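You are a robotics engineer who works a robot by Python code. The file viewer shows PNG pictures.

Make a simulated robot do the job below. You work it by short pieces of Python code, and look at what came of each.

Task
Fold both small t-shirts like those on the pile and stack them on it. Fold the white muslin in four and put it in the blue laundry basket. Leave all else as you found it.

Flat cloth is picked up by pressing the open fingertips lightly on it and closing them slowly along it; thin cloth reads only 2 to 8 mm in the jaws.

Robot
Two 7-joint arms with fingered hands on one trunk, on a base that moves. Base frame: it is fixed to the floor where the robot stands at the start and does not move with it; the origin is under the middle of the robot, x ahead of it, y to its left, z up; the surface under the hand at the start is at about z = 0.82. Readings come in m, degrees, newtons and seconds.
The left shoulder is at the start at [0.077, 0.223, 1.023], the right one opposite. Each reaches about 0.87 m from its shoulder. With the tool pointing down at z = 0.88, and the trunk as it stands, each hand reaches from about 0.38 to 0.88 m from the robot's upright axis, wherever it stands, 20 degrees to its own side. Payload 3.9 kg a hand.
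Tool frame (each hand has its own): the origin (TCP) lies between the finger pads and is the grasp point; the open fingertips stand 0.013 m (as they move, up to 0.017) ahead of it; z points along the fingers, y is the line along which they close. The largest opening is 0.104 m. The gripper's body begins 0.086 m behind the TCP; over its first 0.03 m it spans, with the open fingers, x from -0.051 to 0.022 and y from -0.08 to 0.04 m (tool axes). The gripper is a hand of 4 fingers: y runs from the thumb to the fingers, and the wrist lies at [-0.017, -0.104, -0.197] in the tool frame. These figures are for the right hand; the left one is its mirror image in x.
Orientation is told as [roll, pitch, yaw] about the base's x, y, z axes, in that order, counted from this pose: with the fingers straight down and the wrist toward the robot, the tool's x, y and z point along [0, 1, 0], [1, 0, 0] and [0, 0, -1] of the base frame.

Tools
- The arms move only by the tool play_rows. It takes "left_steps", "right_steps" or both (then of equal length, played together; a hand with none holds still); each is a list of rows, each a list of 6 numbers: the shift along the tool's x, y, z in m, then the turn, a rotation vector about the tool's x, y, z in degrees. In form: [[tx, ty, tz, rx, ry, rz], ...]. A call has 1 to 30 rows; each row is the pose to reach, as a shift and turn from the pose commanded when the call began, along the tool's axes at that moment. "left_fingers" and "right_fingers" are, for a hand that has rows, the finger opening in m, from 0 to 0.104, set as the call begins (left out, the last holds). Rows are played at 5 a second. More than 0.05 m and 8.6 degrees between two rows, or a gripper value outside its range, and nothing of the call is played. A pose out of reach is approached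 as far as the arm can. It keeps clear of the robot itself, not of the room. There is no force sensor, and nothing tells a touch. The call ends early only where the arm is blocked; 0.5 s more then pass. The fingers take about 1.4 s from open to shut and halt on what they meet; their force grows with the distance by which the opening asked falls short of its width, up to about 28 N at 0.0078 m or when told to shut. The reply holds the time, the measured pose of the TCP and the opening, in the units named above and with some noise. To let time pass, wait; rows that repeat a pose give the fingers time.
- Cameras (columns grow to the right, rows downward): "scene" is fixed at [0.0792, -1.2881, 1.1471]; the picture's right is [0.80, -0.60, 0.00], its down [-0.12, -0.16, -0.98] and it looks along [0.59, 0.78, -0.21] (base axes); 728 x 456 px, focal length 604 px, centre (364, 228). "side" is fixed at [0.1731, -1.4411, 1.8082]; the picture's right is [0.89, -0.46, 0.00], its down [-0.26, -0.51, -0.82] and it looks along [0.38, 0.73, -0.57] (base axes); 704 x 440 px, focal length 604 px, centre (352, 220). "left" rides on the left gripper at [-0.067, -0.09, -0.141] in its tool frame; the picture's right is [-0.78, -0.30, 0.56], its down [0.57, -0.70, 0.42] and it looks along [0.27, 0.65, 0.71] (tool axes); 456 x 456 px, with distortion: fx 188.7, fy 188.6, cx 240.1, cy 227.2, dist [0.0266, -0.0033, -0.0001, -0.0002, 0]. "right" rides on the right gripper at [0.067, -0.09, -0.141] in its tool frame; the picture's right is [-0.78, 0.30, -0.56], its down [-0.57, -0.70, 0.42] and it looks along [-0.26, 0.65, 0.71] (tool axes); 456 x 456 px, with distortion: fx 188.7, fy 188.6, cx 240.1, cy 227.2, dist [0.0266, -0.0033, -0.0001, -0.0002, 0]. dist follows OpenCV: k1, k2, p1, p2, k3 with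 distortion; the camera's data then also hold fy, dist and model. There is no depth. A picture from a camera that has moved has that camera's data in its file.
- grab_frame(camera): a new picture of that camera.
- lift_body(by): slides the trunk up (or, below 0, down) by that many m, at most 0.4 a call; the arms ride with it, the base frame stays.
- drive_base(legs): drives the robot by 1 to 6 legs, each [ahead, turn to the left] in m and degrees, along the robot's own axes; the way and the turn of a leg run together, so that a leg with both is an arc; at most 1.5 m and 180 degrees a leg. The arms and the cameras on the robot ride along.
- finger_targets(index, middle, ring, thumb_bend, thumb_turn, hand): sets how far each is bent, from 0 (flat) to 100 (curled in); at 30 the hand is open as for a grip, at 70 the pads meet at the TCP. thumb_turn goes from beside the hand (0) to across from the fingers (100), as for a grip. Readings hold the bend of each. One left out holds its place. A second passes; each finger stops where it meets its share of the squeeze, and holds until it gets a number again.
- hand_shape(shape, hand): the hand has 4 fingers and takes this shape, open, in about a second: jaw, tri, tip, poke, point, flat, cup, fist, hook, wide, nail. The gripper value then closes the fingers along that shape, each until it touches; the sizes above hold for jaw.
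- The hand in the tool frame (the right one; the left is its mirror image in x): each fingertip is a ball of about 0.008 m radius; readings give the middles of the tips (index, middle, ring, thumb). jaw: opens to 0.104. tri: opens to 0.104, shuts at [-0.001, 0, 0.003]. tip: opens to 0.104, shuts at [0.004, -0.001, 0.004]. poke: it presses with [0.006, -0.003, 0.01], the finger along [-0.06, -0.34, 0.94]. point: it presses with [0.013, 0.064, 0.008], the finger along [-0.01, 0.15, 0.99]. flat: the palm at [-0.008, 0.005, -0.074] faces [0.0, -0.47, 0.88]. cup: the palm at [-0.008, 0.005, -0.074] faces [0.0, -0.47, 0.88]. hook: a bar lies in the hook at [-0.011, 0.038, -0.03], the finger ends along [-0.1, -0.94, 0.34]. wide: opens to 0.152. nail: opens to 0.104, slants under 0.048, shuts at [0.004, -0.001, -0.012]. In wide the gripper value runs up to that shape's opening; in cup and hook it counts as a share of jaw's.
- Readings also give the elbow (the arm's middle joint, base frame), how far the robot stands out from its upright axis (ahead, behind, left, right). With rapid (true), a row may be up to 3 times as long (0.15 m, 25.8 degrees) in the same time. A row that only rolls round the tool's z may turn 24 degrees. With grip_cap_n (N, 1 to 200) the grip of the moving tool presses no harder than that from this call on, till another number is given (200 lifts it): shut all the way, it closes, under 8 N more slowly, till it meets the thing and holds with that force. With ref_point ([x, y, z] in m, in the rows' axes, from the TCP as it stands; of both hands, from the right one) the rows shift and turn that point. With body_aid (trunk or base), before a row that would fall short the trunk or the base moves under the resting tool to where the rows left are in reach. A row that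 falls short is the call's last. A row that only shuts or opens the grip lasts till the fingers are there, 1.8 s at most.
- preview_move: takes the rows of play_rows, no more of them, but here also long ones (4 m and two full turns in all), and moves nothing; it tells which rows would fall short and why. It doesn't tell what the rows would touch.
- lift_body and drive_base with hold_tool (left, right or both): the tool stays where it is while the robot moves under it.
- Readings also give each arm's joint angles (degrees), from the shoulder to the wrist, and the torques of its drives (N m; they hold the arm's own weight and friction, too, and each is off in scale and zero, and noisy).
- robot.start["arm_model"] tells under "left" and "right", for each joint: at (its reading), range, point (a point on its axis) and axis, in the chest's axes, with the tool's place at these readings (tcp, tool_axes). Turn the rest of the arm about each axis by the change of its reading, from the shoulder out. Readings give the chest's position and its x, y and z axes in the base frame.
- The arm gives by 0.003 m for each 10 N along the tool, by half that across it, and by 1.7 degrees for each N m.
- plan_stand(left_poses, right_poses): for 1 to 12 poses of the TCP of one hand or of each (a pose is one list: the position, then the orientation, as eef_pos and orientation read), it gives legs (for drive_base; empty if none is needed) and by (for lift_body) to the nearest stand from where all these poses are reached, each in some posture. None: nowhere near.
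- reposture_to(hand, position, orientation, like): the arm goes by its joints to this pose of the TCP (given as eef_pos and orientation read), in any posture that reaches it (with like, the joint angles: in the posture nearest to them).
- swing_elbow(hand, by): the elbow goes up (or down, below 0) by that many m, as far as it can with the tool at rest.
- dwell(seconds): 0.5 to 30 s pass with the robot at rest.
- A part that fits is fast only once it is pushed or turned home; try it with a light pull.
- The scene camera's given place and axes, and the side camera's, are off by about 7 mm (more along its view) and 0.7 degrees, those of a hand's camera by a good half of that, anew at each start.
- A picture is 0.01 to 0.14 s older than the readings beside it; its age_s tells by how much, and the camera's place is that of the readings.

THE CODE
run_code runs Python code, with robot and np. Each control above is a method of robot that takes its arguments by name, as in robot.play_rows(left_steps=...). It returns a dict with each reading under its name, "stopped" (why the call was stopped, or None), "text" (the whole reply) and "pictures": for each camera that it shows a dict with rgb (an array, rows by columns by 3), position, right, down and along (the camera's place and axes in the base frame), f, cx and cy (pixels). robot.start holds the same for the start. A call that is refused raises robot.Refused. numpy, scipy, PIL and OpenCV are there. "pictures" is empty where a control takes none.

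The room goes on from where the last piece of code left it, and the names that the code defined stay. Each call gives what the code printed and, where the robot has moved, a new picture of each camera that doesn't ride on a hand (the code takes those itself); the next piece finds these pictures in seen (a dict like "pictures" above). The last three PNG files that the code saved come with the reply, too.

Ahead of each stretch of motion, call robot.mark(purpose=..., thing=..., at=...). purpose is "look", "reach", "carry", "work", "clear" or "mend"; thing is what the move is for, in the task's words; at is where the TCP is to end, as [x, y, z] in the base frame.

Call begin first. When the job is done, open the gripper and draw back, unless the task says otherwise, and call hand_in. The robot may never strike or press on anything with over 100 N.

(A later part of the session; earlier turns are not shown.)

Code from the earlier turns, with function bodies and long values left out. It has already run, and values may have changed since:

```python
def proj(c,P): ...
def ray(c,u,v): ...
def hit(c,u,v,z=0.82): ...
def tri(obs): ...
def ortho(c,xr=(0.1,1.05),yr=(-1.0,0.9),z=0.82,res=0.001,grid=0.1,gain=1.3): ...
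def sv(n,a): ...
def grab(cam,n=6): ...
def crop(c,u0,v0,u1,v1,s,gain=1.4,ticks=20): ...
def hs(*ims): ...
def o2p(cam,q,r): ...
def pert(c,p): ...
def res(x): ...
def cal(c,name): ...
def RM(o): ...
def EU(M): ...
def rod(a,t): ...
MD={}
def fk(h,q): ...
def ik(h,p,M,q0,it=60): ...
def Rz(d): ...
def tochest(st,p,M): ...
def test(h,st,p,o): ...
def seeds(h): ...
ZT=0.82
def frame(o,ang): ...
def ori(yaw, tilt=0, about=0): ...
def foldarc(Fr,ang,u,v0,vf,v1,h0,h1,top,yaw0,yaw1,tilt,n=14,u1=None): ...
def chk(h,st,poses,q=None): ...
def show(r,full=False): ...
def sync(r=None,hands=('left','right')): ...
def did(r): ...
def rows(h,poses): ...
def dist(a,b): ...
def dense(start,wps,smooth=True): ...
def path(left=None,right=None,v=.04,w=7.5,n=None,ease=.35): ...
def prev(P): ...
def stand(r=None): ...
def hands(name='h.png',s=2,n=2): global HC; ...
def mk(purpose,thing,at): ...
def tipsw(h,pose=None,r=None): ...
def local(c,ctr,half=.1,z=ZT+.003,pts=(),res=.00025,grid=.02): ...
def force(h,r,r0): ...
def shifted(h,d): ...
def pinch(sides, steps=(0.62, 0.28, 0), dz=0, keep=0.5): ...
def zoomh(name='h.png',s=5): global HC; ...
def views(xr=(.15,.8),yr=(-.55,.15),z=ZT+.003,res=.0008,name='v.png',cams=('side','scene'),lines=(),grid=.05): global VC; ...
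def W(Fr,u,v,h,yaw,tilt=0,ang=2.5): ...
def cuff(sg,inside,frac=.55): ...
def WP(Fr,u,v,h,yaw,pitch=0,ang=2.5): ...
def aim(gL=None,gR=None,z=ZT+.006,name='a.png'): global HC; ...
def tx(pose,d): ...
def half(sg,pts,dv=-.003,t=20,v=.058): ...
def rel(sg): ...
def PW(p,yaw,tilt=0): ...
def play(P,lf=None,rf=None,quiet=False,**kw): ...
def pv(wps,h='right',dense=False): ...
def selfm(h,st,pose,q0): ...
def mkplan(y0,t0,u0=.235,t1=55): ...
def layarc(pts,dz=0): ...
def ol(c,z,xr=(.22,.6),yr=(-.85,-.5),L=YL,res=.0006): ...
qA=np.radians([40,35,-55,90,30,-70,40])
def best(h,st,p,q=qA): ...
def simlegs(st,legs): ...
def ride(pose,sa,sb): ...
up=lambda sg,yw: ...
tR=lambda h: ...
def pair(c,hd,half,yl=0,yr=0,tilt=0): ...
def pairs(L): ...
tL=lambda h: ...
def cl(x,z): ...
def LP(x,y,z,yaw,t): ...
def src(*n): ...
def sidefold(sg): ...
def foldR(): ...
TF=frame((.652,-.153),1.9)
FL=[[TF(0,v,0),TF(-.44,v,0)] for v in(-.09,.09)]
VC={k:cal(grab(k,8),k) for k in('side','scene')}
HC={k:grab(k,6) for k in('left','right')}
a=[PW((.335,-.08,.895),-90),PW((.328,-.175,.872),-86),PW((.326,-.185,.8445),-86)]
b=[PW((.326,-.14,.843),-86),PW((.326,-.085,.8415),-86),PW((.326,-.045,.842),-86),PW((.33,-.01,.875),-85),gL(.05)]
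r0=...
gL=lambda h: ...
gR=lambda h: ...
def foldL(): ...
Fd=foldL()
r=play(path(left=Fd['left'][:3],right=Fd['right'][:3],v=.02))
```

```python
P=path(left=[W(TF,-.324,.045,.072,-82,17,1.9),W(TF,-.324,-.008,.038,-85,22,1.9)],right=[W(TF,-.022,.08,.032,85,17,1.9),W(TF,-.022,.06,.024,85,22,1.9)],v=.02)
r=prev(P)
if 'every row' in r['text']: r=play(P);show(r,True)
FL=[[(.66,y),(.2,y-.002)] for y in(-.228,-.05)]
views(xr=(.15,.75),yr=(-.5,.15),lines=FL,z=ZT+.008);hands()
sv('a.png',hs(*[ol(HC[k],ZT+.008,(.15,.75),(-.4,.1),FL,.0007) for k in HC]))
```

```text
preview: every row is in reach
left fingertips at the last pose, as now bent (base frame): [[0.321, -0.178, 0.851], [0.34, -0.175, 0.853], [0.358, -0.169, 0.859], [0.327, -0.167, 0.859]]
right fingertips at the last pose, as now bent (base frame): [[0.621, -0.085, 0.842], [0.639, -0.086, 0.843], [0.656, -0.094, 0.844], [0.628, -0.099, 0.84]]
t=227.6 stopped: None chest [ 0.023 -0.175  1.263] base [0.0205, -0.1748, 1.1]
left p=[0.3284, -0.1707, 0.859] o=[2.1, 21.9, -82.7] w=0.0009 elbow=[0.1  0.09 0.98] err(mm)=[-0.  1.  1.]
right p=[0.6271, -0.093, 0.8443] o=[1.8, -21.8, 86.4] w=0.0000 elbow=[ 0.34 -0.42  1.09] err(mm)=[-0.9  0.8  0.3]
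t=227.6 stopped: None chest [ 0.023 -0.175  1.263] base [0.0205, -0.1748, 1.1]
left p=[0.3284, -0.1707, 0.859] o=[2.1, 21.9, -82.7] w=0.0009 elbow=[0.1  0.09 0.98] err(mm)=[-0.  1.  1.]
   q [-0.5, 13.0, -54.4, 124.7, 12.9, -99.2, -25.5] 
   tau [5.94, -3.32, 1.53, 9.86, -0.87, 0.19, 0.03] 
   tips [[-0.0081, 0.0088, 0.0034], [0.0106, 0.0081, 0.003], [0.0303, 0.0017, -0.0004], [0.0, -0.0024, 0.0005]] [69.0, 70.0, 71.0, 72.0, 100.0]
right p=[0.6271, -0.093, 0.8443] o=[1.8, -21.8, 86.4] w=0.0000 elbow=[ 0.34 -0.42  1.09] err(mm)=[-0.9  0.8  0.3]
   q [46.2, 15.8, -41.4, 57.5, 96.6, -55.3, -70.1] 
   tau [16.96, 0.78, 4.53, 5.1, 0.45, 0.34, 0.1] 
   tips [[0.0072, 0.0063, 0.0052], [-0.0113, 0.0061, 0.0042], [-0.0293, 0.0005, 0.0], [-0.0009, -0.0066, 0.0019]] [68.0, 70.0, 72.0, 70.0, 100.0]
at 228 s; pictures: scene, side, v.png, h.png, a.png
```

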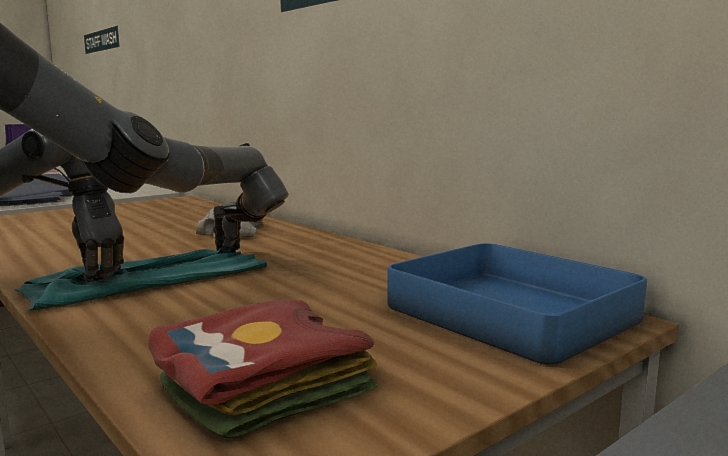

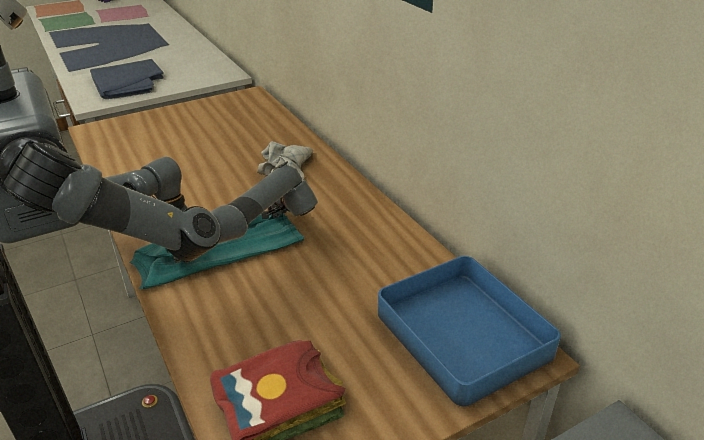

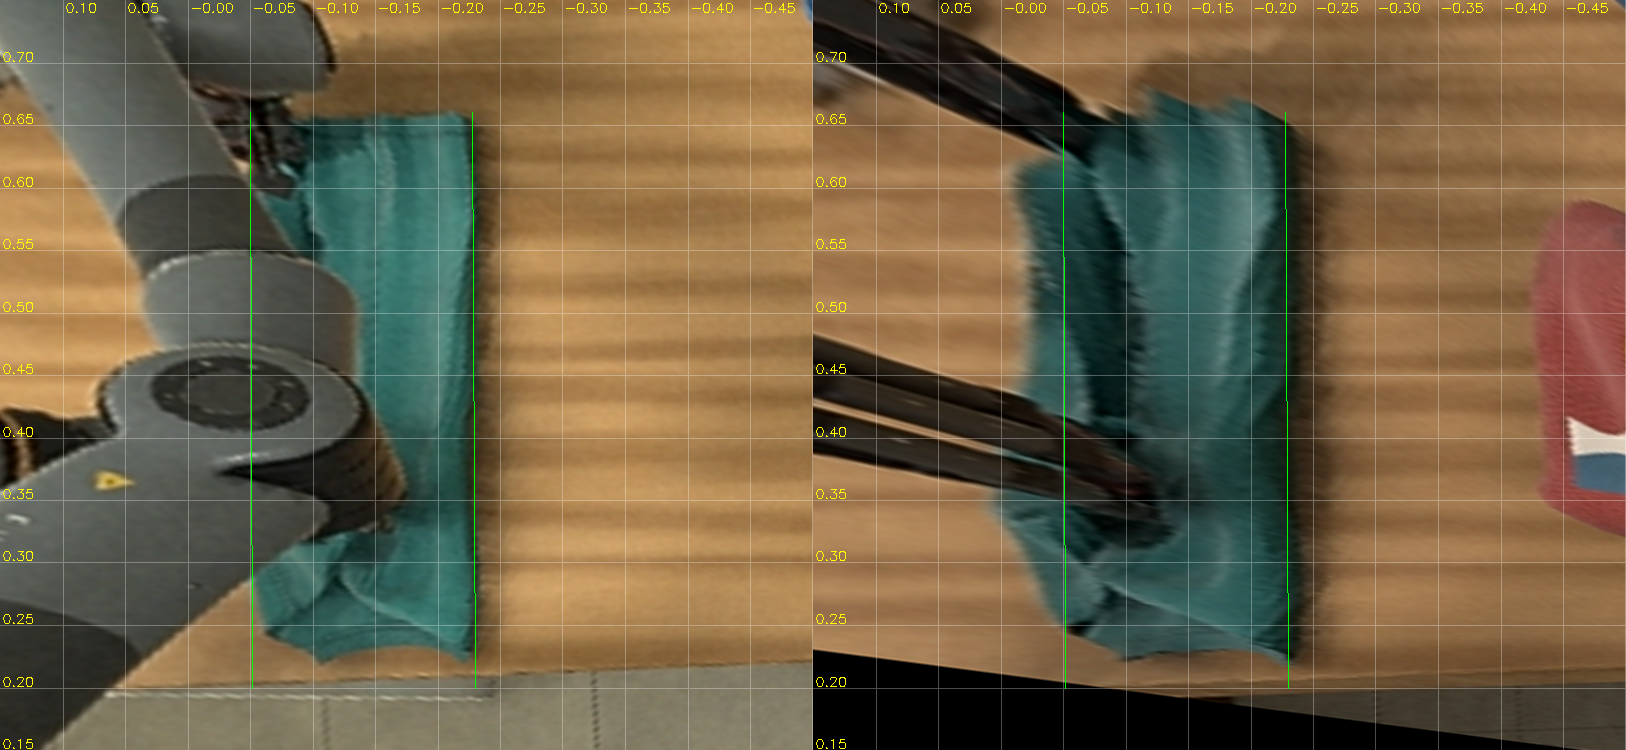

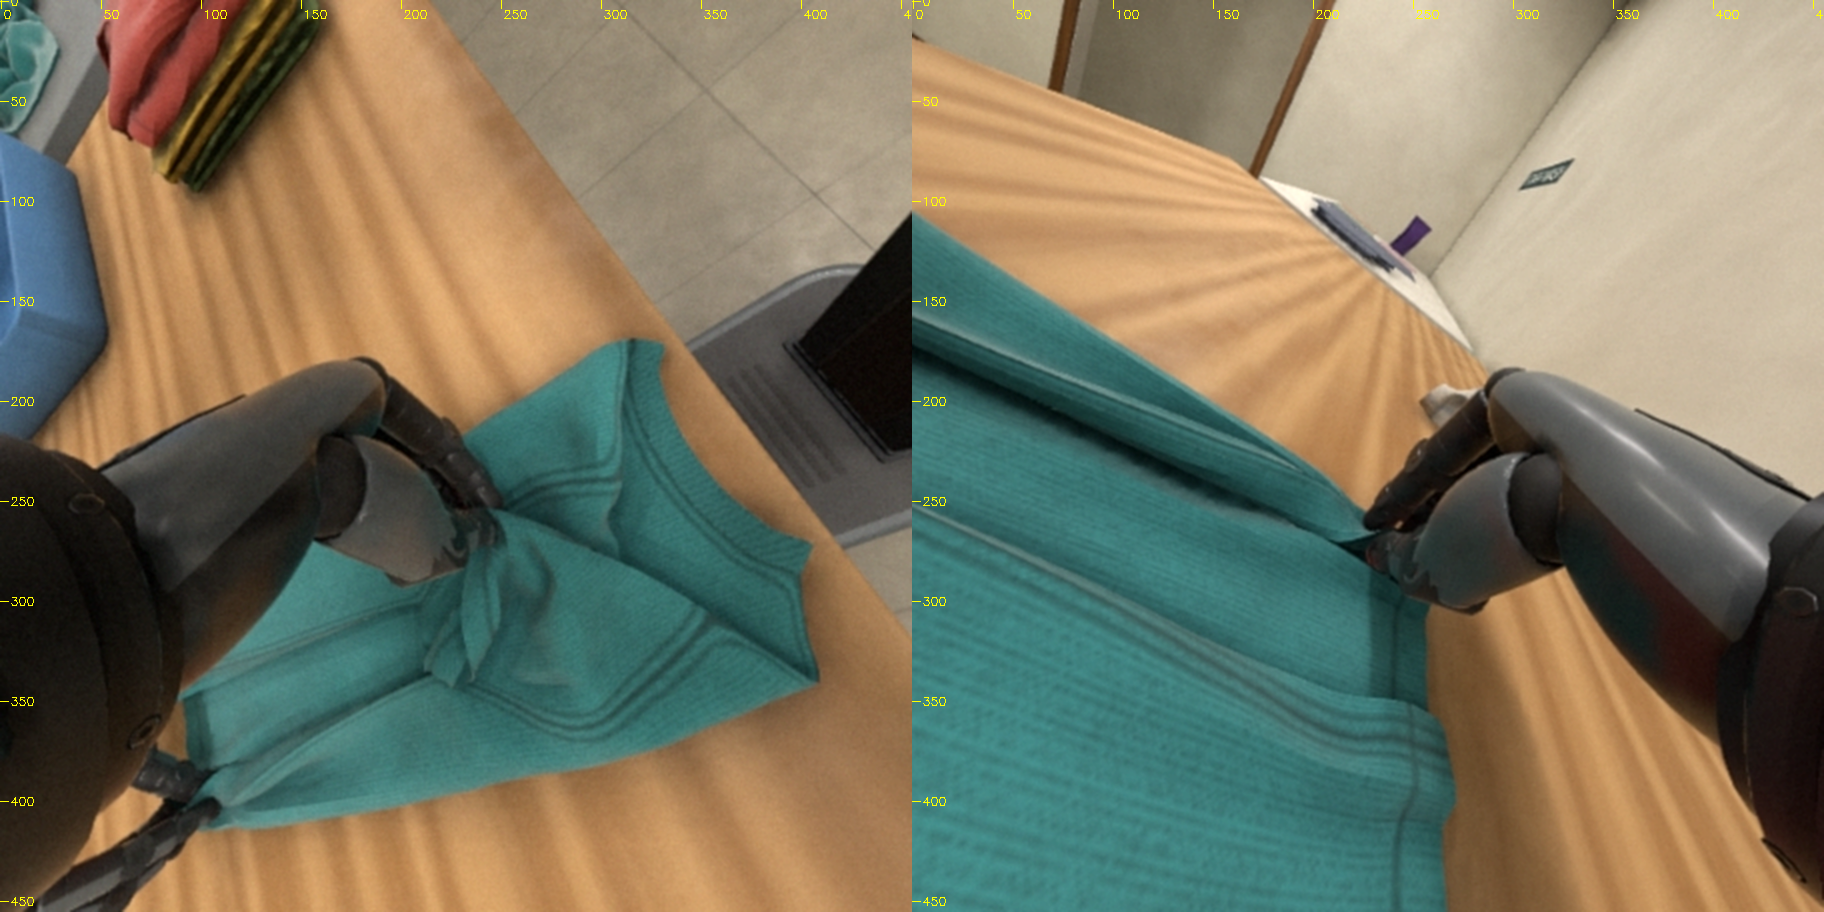

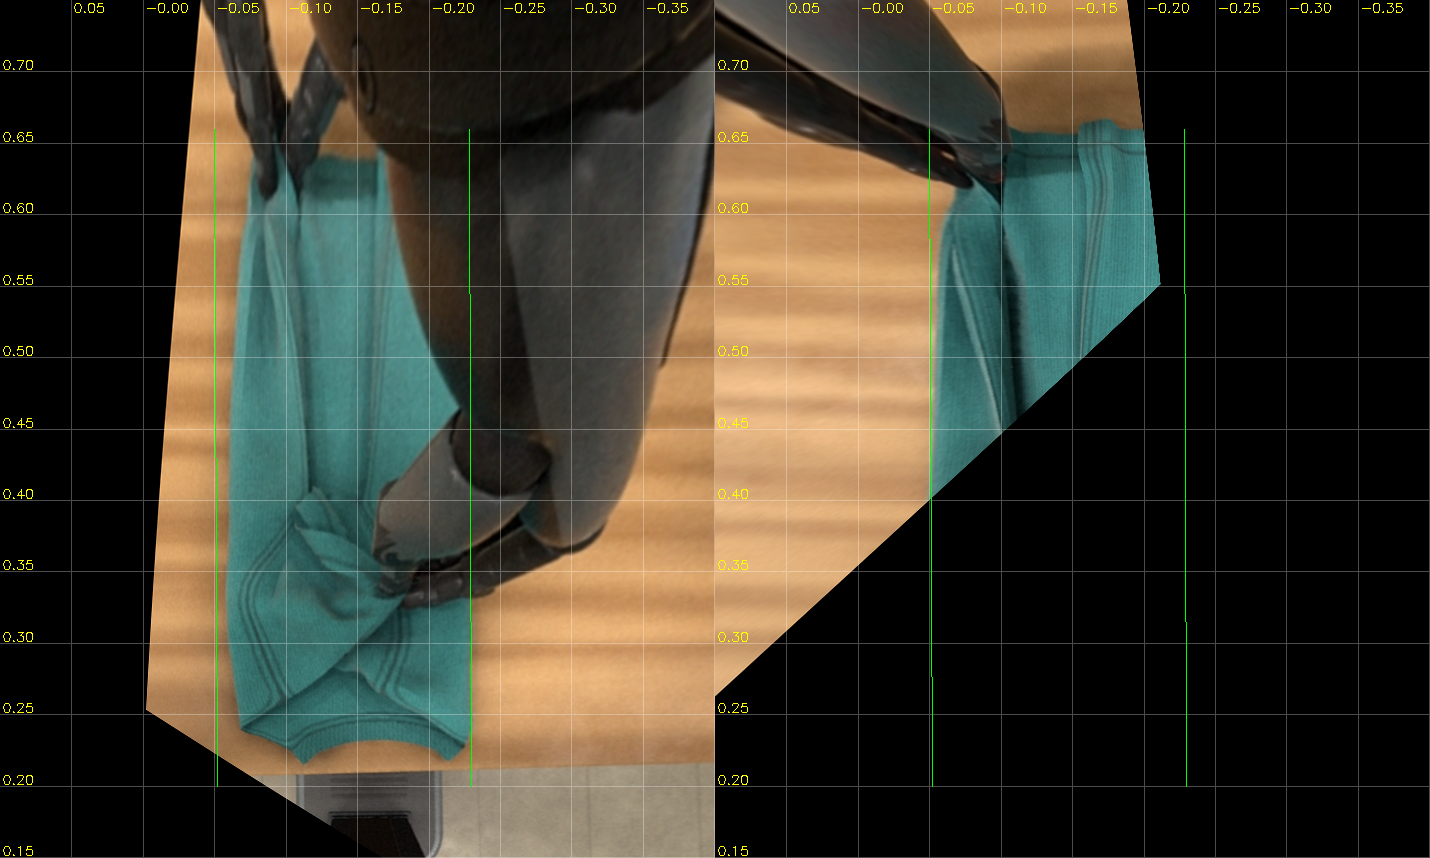

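```python
P=path(left=[W(TF,-.322,-.02,.04,-85,16,1.9),W(TF,-.318,-.035,.05,-85,6,1.9),W(TF,-.305,-.02,.085,-85,0,1.9),PW((.365,-.09,.91),-85)],
       right=[W(TF,-.022,.052,.028,85,16,1.9),W(TF,-.022,.04,.04,85,6,1.9),W(TF,-.015,.02,.075,75,0,1.9),PW((.66,-.17,.91),55)],v=.016)
r=prev(P)
if 'every row' in r['text']:
    mk('clear','teal t-shirt, left flap',(.365,-.09,.91))
    r=play(P,lf=.034,rf=.034)
views(xr=(.15,.75),yr=(-.5,.15),lines=FL,z=ZT+.008);hands()
sv('a.png',hs(crop(VC['scene'],0,230,290,330,4,1.8),ol(HC['left'],ZT+.015,(.2,.5),(-.27,.0),FL,.0004)))
```

```text
preview: every row is in reach
left fingertips at the last pose, as now bent (base frame): [[0.357, -0.098, 0.907], [0.376, -0.095, 0.908], [0.395, -0.088, 0.911], [0.364, -0.085, 0.911]]
right fingertips at the last pose, as now bent (base frame): [[0.657, -0.16, 0.906], [0.672, -0.171, 0.907], [0.683, -0.186, 0.911], [0.656, -0.176, 0.909]]
t=230.4 stopped: None chest [ 0.023 -0.175  1.263] base [0.0205, -0.1748, 1.1]
left p=[0.3642, -0.0886, 0.9107] o=[0.0, -0.3, -85.1] w=0.0354 elbow=[0.06 0.14 0.99] err(mm)=[-0.8  1.4  0.7]
right p=[0.6589, -0.1694, 0.911] o=[0.0, 0.1, 55.1] w=0.0343 elbow=[ 0.34 -0.49  1.12] err(mm)=[-1.1  0.6  1. ]
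at 230 s; pictures: scene, side, v.png, h.png, a.png
```

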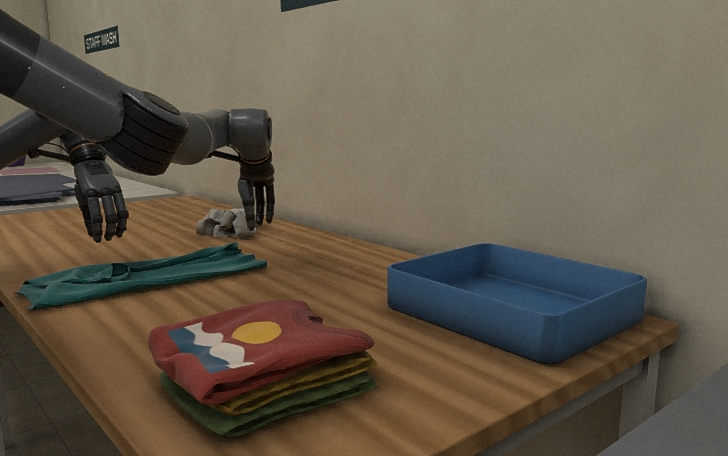

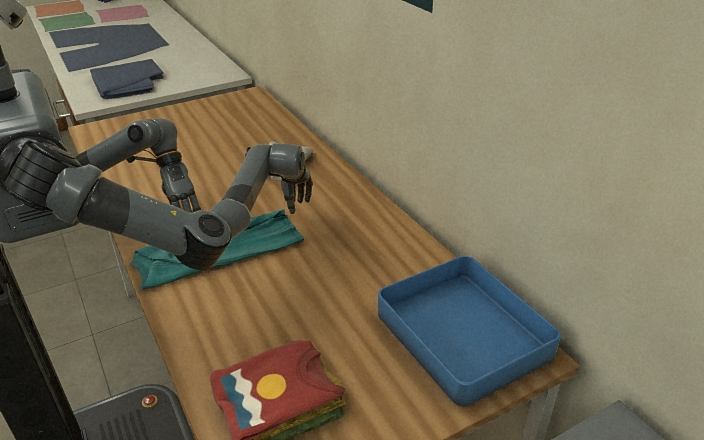

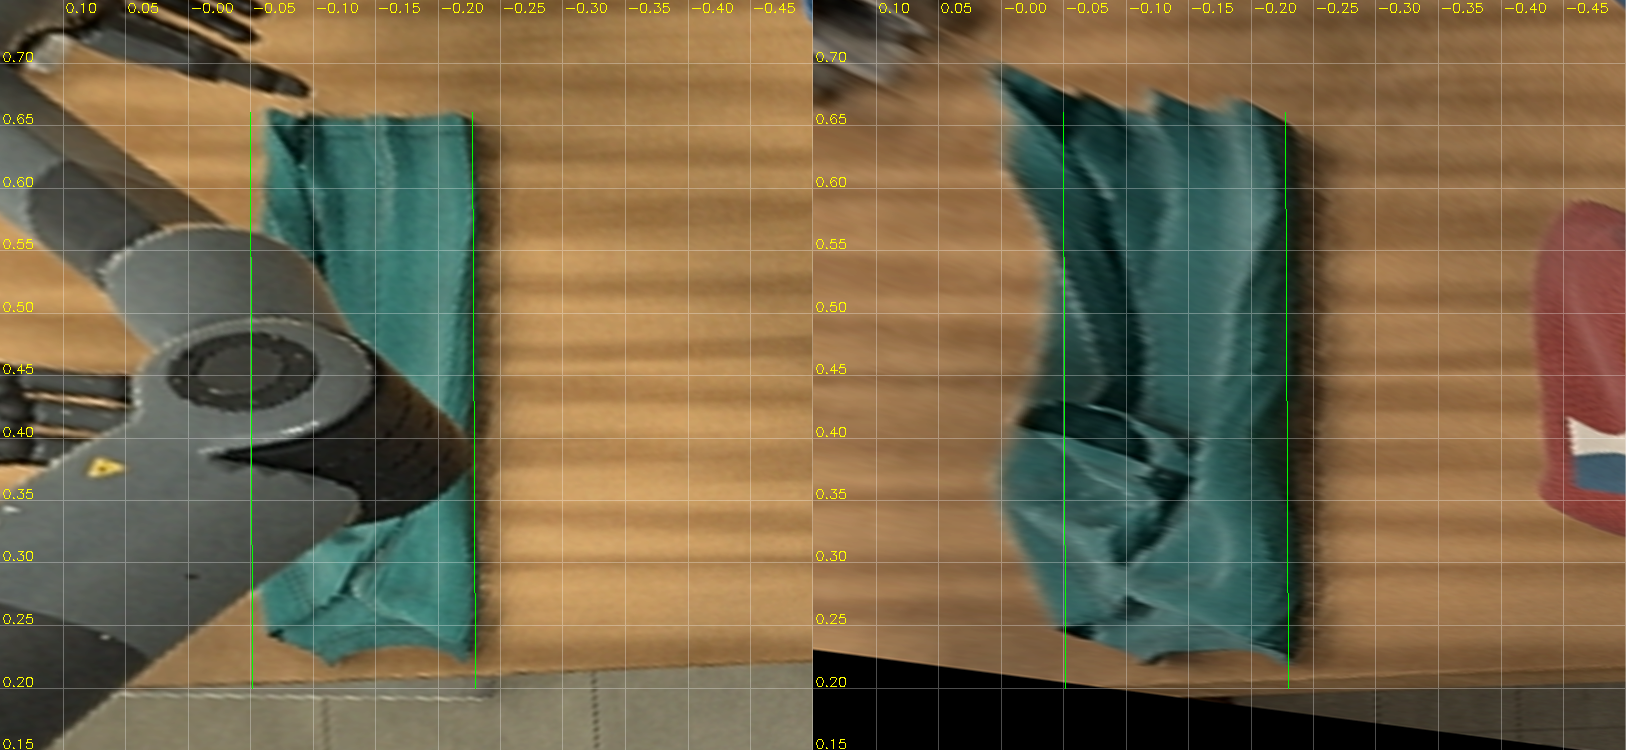

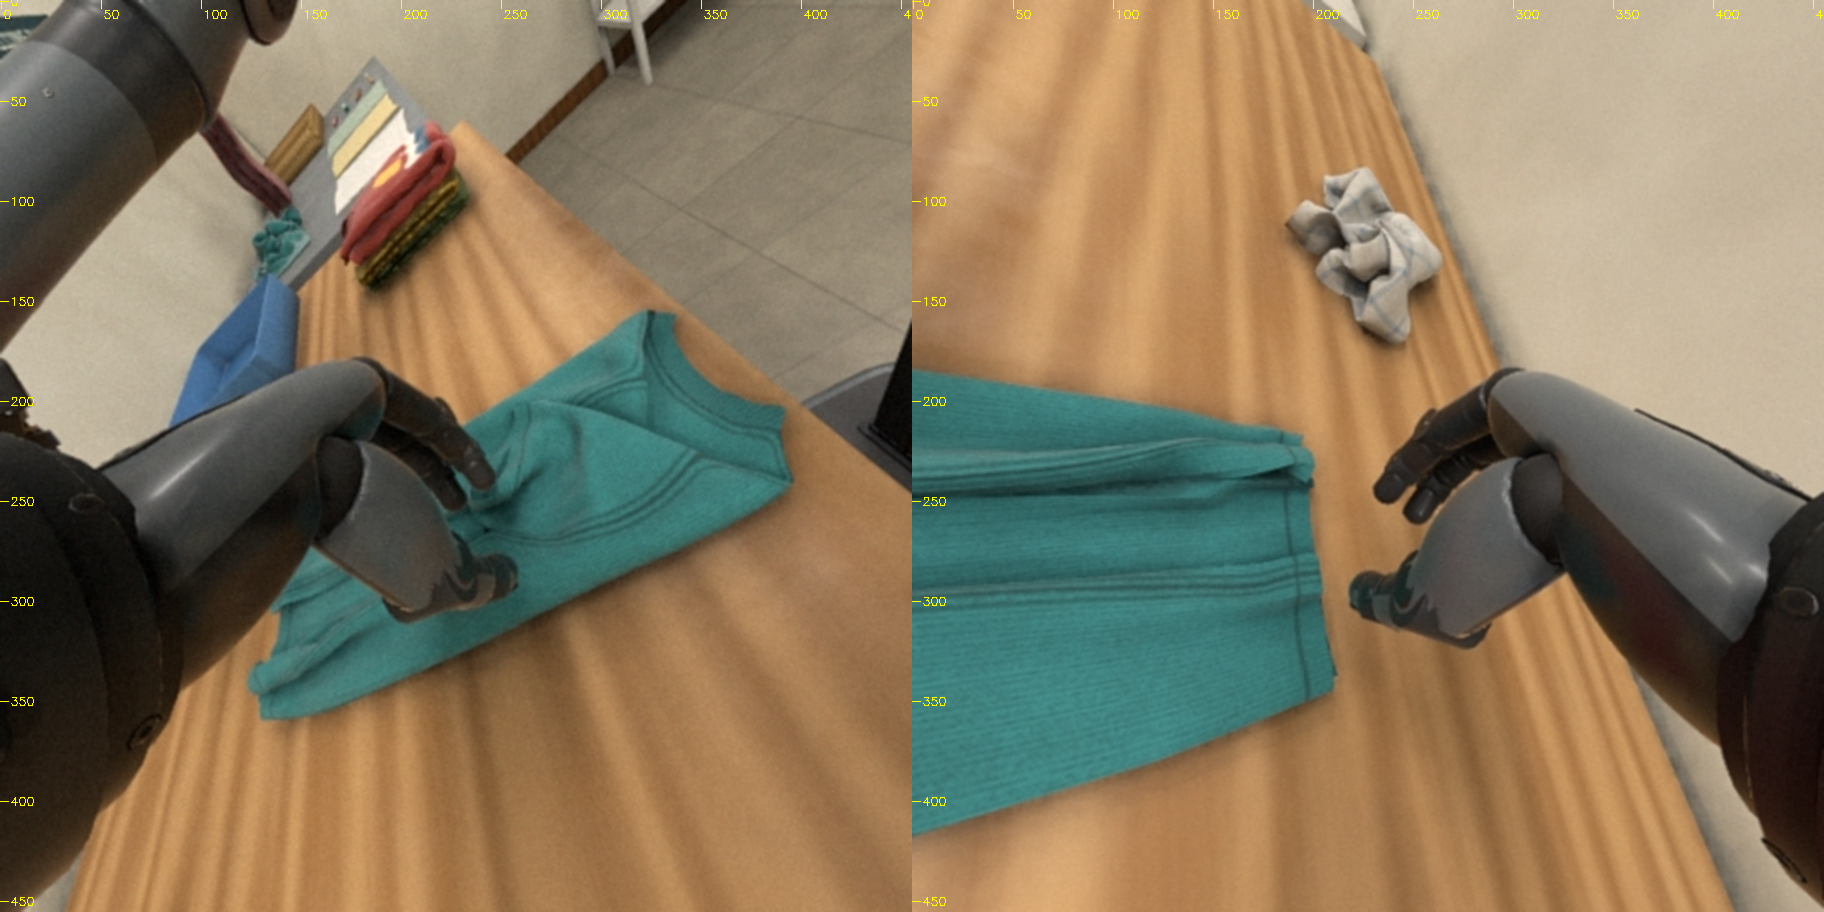

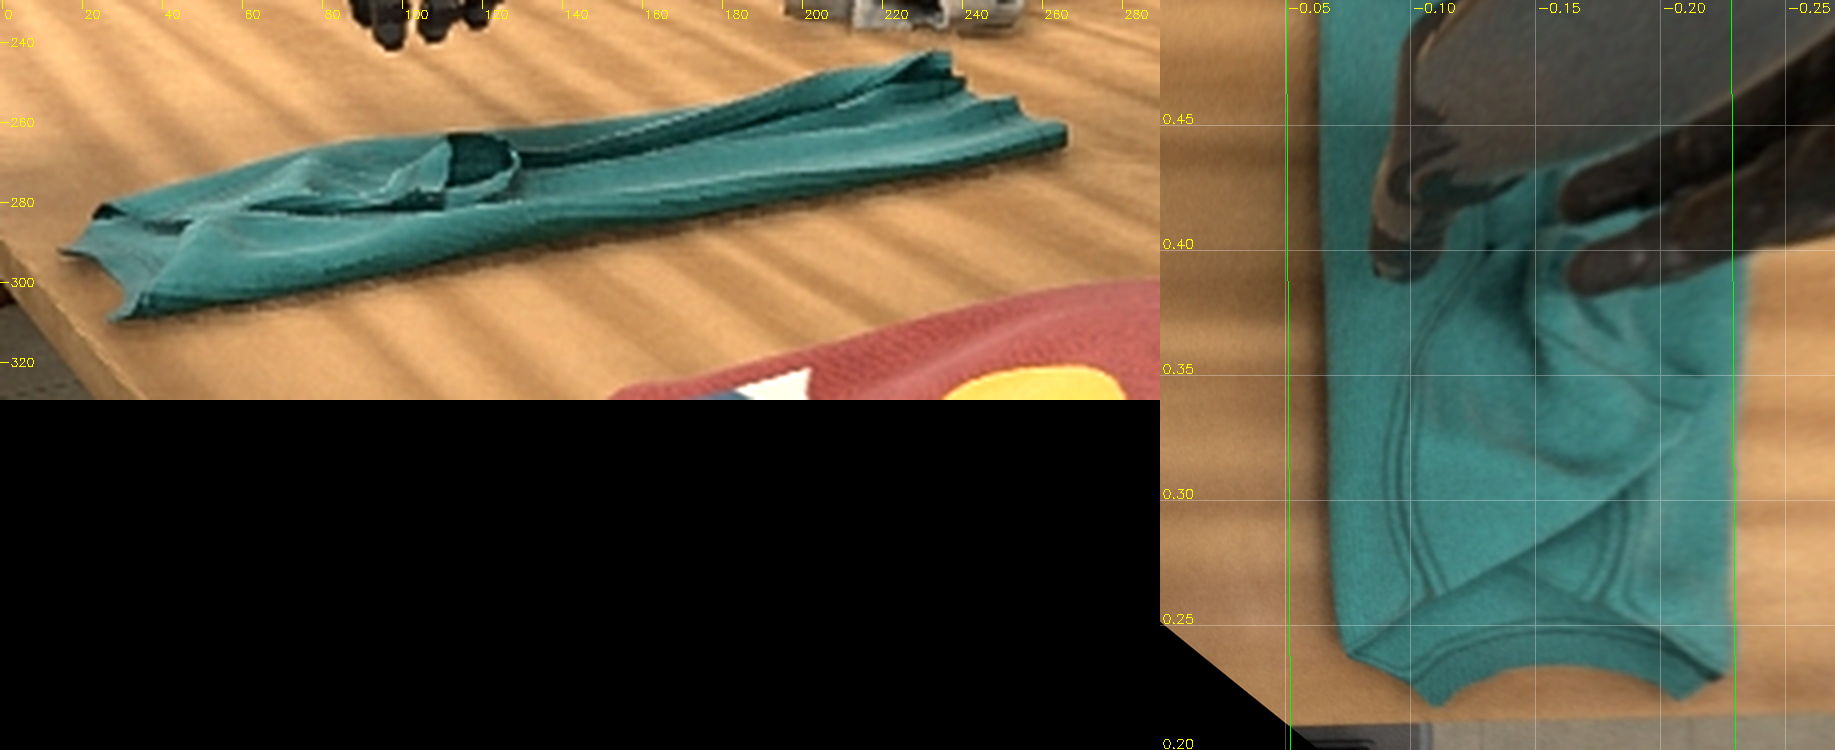

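```python
yc=-.147
def half(sg,pts,yaw=28,v=.052): return [(np.array([x,yc+sg*v,ZT+h]),ori(-sg*yaw,t,90)) for x,h,t in pts]
pts=((.64,.013,0),(.60,.05,-2),(.53,.11,-6),(.45,.14,-10),(.365,.11,-14),(.295,.068,-17),(.252,.04,-18))
pts0=[(x,h,t*.3) for x,h,t in pts]
for x in(-.04,-.06,-.08,-.10):
  for yw in (28,40):
    st=(x,-.176,1.1,1.263)
    print(x,yw,chk('left',st,half(1,pts,yw),qA.copy()),chk('right',st,half(-1,pts,yw),qA.copy()),'|',chk('left',st,half(1,pts0,yw),qA.copy()),chk('right',st,half(-1,pts0,yw),qA.copy()))
print(np.degrees(MD['left']['rg']).round())
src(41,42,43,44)
```

```text
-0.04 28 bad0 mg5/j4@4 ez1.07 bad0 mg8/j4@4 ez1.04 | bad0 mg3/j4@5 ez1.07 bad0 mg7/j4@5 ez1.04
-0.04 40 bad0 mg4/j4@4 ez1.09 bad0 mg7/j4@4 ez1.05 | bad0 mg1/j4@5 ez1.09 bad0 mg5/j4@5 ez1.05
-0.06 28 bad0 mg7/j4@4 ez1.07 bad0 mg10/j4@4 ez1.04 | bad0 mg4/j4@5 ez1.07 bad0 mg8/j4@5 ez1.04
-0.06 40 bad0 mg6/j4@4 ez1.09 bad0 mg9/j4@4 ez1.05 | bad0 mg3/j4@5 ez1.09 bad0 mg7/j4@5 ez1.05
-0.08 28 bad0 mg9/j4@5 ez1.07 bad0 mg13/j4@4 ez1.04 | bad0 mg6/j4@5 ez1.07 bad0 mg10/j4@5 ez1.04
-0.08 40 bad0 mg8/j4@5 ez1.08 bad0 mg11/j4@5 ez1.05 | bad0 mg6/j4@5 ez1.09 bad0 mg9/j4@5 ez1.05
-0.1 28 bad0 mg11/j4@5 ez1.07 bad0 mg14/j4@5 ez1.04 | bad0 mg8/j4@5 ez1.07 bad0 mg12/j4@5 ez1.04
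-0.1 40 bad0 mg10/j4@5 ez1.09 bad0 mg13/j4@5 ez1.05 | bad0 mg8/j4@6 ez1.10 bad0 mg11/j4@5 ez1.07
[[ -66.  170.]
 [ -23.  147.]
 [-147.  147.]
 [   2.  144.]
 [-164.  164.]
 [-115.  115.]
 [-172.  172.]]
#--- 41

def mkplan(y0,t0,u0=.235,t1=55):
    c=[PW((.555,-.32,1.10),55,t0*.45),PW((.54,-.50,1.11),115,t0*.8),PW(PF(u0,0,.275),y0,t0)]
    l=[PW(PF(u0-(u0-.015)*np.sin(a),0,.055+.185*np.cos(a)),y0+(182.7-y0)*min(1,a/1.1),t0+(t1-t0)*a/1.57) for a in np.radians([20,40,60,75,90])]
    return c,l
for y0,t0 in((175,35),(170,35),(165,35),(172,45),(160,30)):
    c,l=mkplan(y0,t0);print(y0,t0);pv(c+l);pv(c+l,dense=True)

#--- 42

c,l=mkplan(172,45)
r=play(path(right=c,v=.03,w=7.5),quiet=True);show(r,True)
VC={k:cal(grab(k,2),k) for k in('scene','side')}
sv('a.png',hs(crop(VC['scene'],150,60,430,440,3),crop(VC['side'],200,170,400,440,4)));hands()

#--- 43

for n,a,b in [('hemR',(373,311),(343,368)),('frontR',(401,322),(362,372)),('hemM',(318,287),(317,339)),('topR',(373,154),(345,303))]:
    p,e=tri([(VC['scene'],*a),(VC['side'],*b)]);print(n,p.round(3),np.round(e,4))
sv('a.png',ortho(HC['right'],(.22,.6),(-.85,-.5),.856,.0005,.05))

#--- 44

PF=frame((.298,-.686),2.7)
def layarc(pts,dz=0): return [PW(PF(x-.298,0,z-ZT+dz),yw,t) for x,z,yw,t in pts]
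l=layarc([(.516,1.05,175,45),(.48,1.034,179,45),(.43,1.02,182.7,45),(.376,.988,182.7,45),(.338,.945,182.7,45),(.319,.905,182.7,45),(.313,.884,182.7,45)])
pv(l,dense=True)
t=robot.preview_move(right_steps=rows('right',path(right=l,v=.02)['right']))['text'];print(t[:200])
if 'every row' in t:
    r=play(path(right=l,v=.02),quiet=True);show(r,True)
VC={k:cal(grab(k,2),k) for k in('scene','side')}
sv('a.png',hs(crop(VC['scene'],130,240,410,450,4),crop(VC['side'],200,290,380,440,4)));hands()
at 230 s; pictures: none, as the robot has not moved
```

```python
mk('reach','hem of teal t-shirt',(.64,-.098,.87))
r=did(robot.drive_base(legs=[[-.10,0]]));show(r)
gL=lambda h:PW((.641,-.098,ZT+h),-32,6); gR=lambda h:PW((.640,-.197,ZT+h),32,4)
Lw=[PW((.32,-.135,.875),-75),PW((.355,-.15,.85),-72),PW((.425,-.152,.846),-68),PW((.47,-.135,.875),-60),PW((.58,-.09,.895),-42,3),gL(.05)]
Rw=[PW((.58,-.20,.915),52),PW((.60,-.23,.915),48),PW((.615,-.245,.91),44),PW((.625,-.24,.905),40,2),PW((.635,-.215,.89),35,3),gR(.05)]
P=path(left=Lw,right=Rw,v=.026)
r=prev(P)
if 'every row' in r['text']:
    r=play(P,lf=.038,rf=.038);r0=r;show(r,True)
    aim(gL(.013),gR(.013),z=ZT+.008)
    views(xr=(.15,.75),yr=(-.5,.15),lines=FL,z=ZT+.008)
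    sv('b.png',crop(VC['scene'],0,230,290,330,6,1.8))
```

```text
t=231.6 stopped: None chest [-0.071 -0.177  1.263] base [-0.0752, -0.1788, 1.1]
left p=[0.2687, -0.0913, 0.9094] o=[-0.2, -0.1, -85.1] w=0.0354 elbow=[-0.03  0.14  0.99] err(mm)=[0. 0. 0.]
right p=[0.5633, -0.1718, 0.9079] o=[0.1, 0.3, 55.1] w=0.0343 elbow=[ 0.24 -0.49  1.12] err(mm)=[0. 0. 0.]
preview: every row is in reach
left fingertips at the last pose, as now bent (base frame): [[0.654, -0.118, 0.866], [0.664, -0.101, 0.866], [0.676, -0.084, 0.869], [0.616, -0.084, 0.872]]
right fingertips at the last pose, as now bent (base frame): [[0.653, -0.177, 0.867], [0.664, -0.193, 0.867], [0.675, -0.211, 0.871], [0.615, -0.211, 0.871]]
t=236.3 stopped: None chest [-0.075 -0.178  1.263] base [-0.0753, -0.1788, 1.1]
left p=[0.6377, -0.098, 0.8725] o=[0.1, 5.7, -31.9] w=0.0387 elbow=[0.24 0.05 1.1 ] err(mm)=[-3.3  0.   2.5]
right p=[0.6372, -0.1968, 0.8721] o=[-0.2, 4.0, 32.3] w=0.0372 elbow=[ 0.26 -0.43  1.12] err(mm)=[-2.8  0.2  2.1]
t=236.3 stopped: None chest [-0.075 -0.178  1.263] base [-0.0753, -0.1788, 1.1]
left p=[0.6377, -0.098, 0.8725] o=[0.1, 5.7, -31.9] w=0.0387 elbow=[0.24 0.05 1.1 ] err(mm)=[-3.3  0.   2.5]
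   q [49.0, 10.5, -29.5, 53.8, 35.3, -60.6, -4.1] 
   tau [20.84, 2.97, 5.72, 9.5, -1.02, 0.65, -0.06] 
   tips [[-0.0092, 0.0271, 0.004], [0.0116, 0.0261, 0.0039], [0.0321, 0.0268, 0.0011], [-0.0003, -0.0279, 0.003]] [55.0, 56.0, 55.0, 54.0, 100.0]
right p=[0.6372, -0.1968, 0.8721] o=[-0.2, 4.0, 32.3] w=0.0372 elbow=[ 0.26 -0.43  1.12] err(mm)=[-2.8  0.2  2.1]
   q [54.8, 20.2, -54.3, 58.7, 48.2, -51.3, 13.8] 
   tau [18.5, 2.64, 5.55, 4.2, -0.69, 0.78, 0.02] 
   tips [[0.0091, 0.0269, 0.0039], [-0.011, 0.0262, 0.0035], [-0.0319, 0.0265, 0.0004], [0.0005, -0.0278, 0.0031]] [55.0, 55.0, 55.0, 56.0, 100.0]
at 236 s; pictures: scene, side, a.png, v.png, b.png
```

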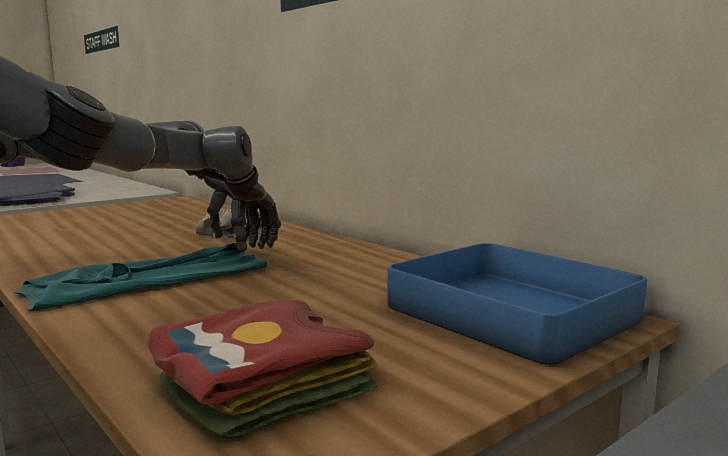

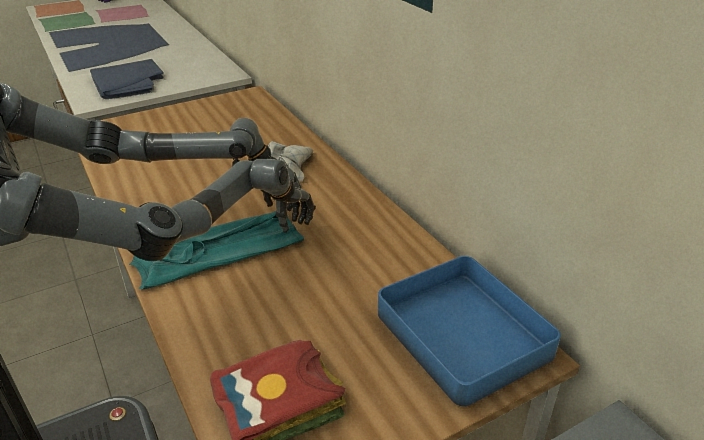

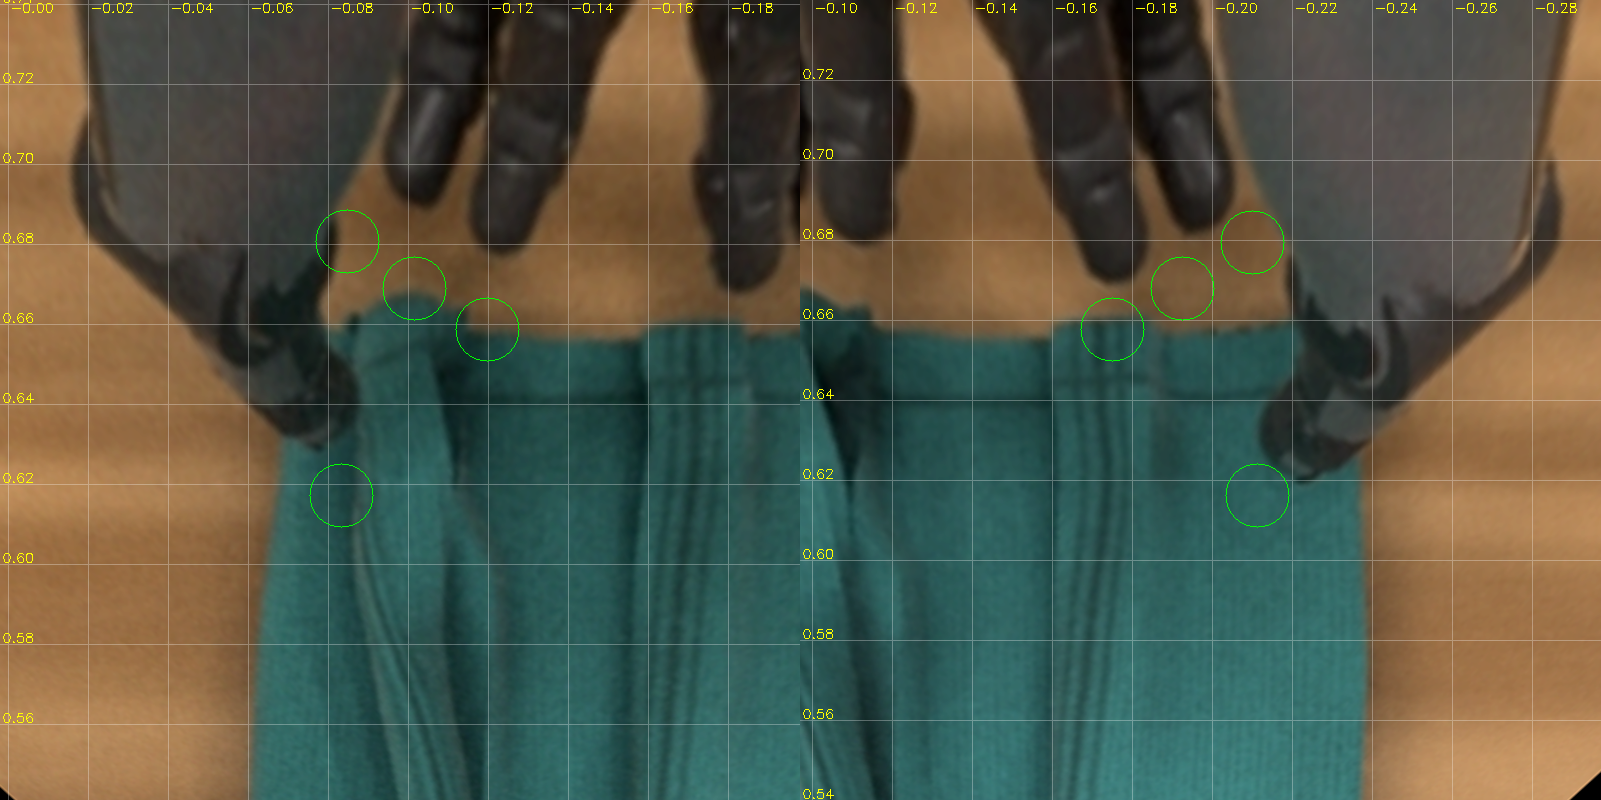

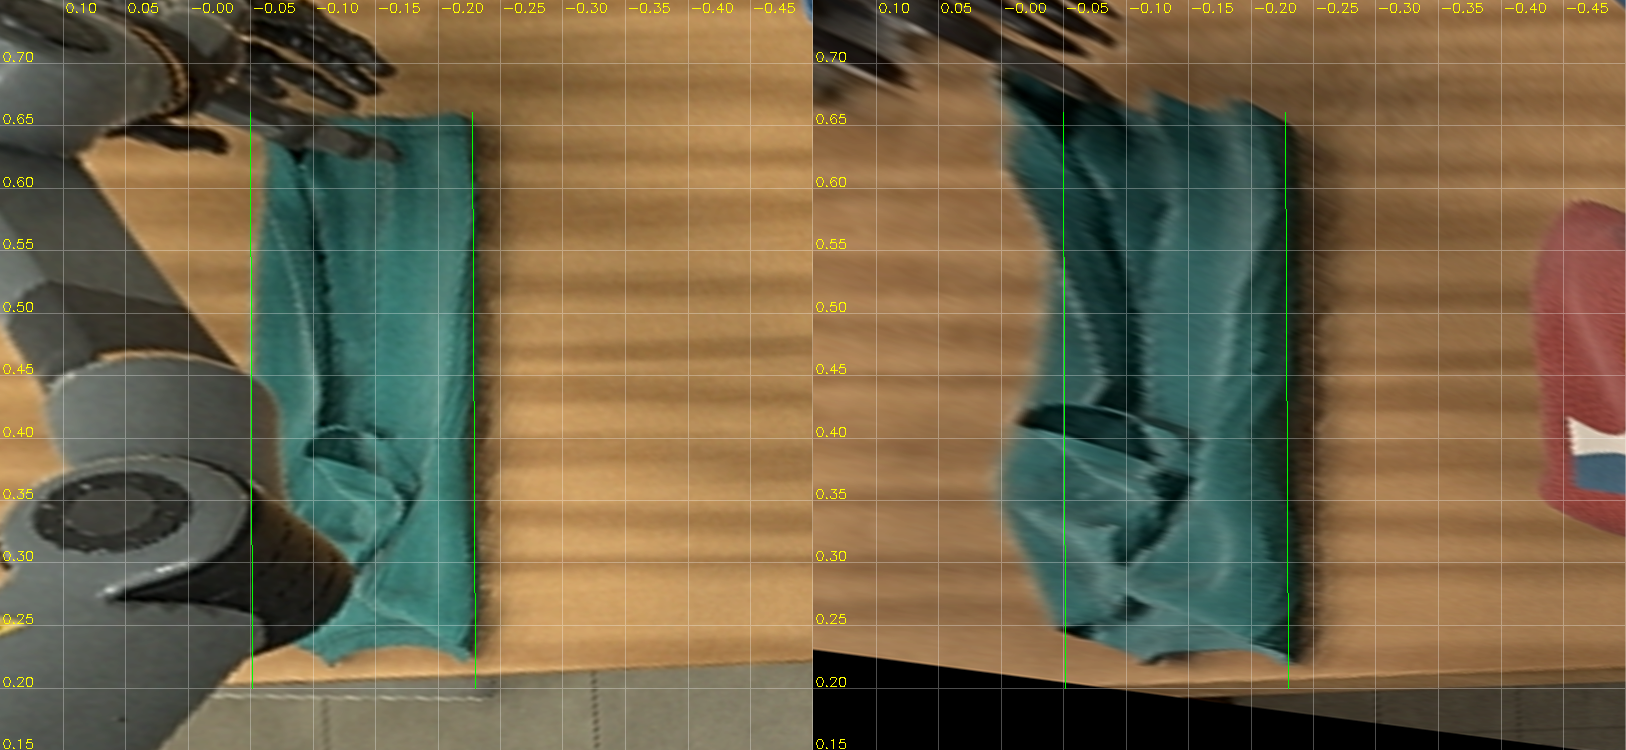

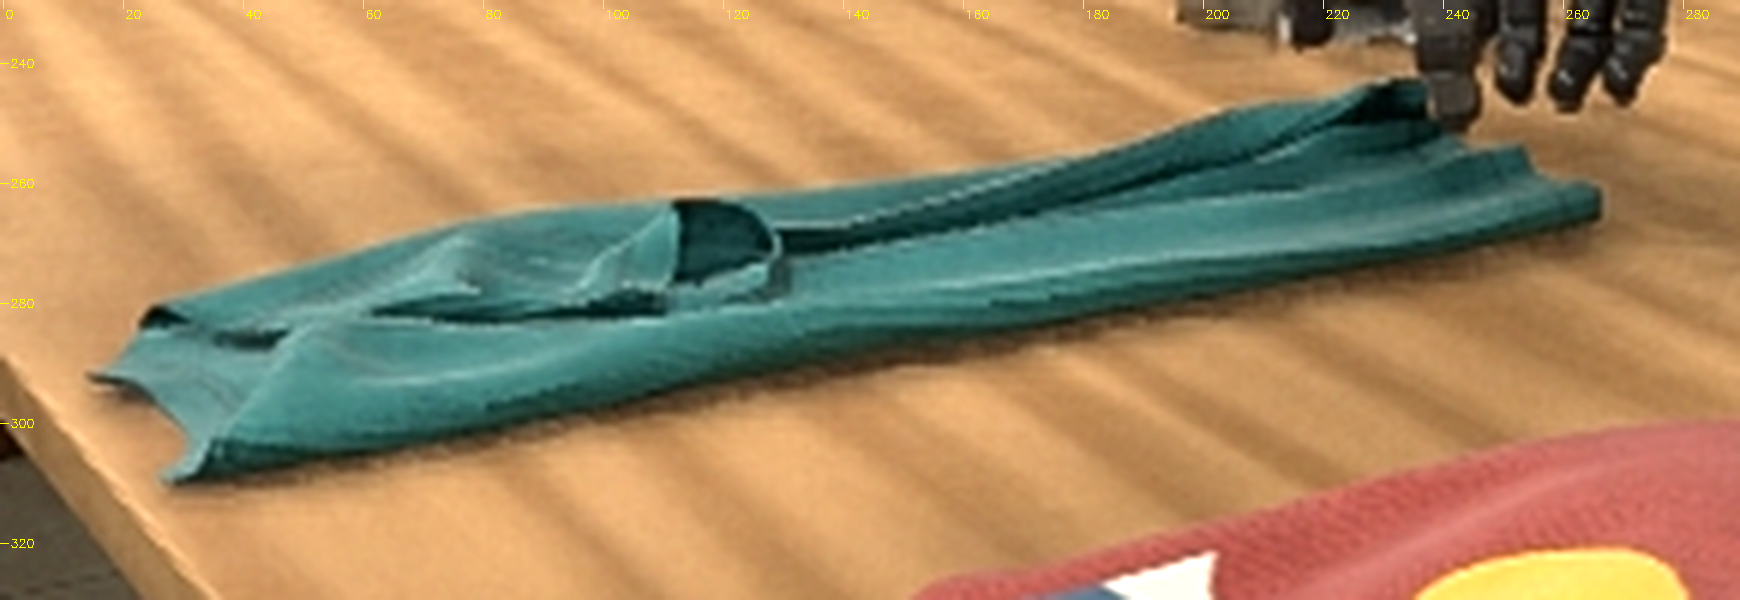

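```python
gL=lambda h:PW((.646,-.096,ZT+h),-32,6); gR=lambda h:PW((.645,-.197,ZT+h),32,4)
r=play(path(left=[gL(.013)],right=[gR(.0125)],v=.01),quiet=True);print([force(h,r,r0) for h in('left','right')])
zoomh('b.png')
mk('work','pinch hem of teal t-shirt',gR(.012)[0])
r=pinch({'left':(.038,-1),'right':(.038,-1)},steps=(.5,0),dz=-.001,keep=.35);show(r)
print([force(h,r,r0) for h in('left','right')]);zoomh()
```

```text
[array([0.1, 0.9, 1.2]), array([-0.3, -0.8,  6.3])]
t=240.2 stopped: None chest [-0.076 -0.178  1.263] base [-0.0753, -0.1788, 1.1]
left p=[0.6316, -0.089, 0.8337] o=[0.0, 5.7, -31.9] w=0.0091 elbow=[0.23 0.05 1.09] err(mm)=[-3.2 -0.   1.7]
right p=[0.6317, -0.2022, 0.8366] o=[-0.1, 3.5, 31.9] w=0.0088 elbow=[ 0.26 -0.42  1.11] err(mm)=[-2.   1.8  5.1]
[array([ 0.2, -0.9,  1.9]), array([1.8, 1.2, 3.9])]
at 240 s; pictures: scene, side, b.png, h.png
```

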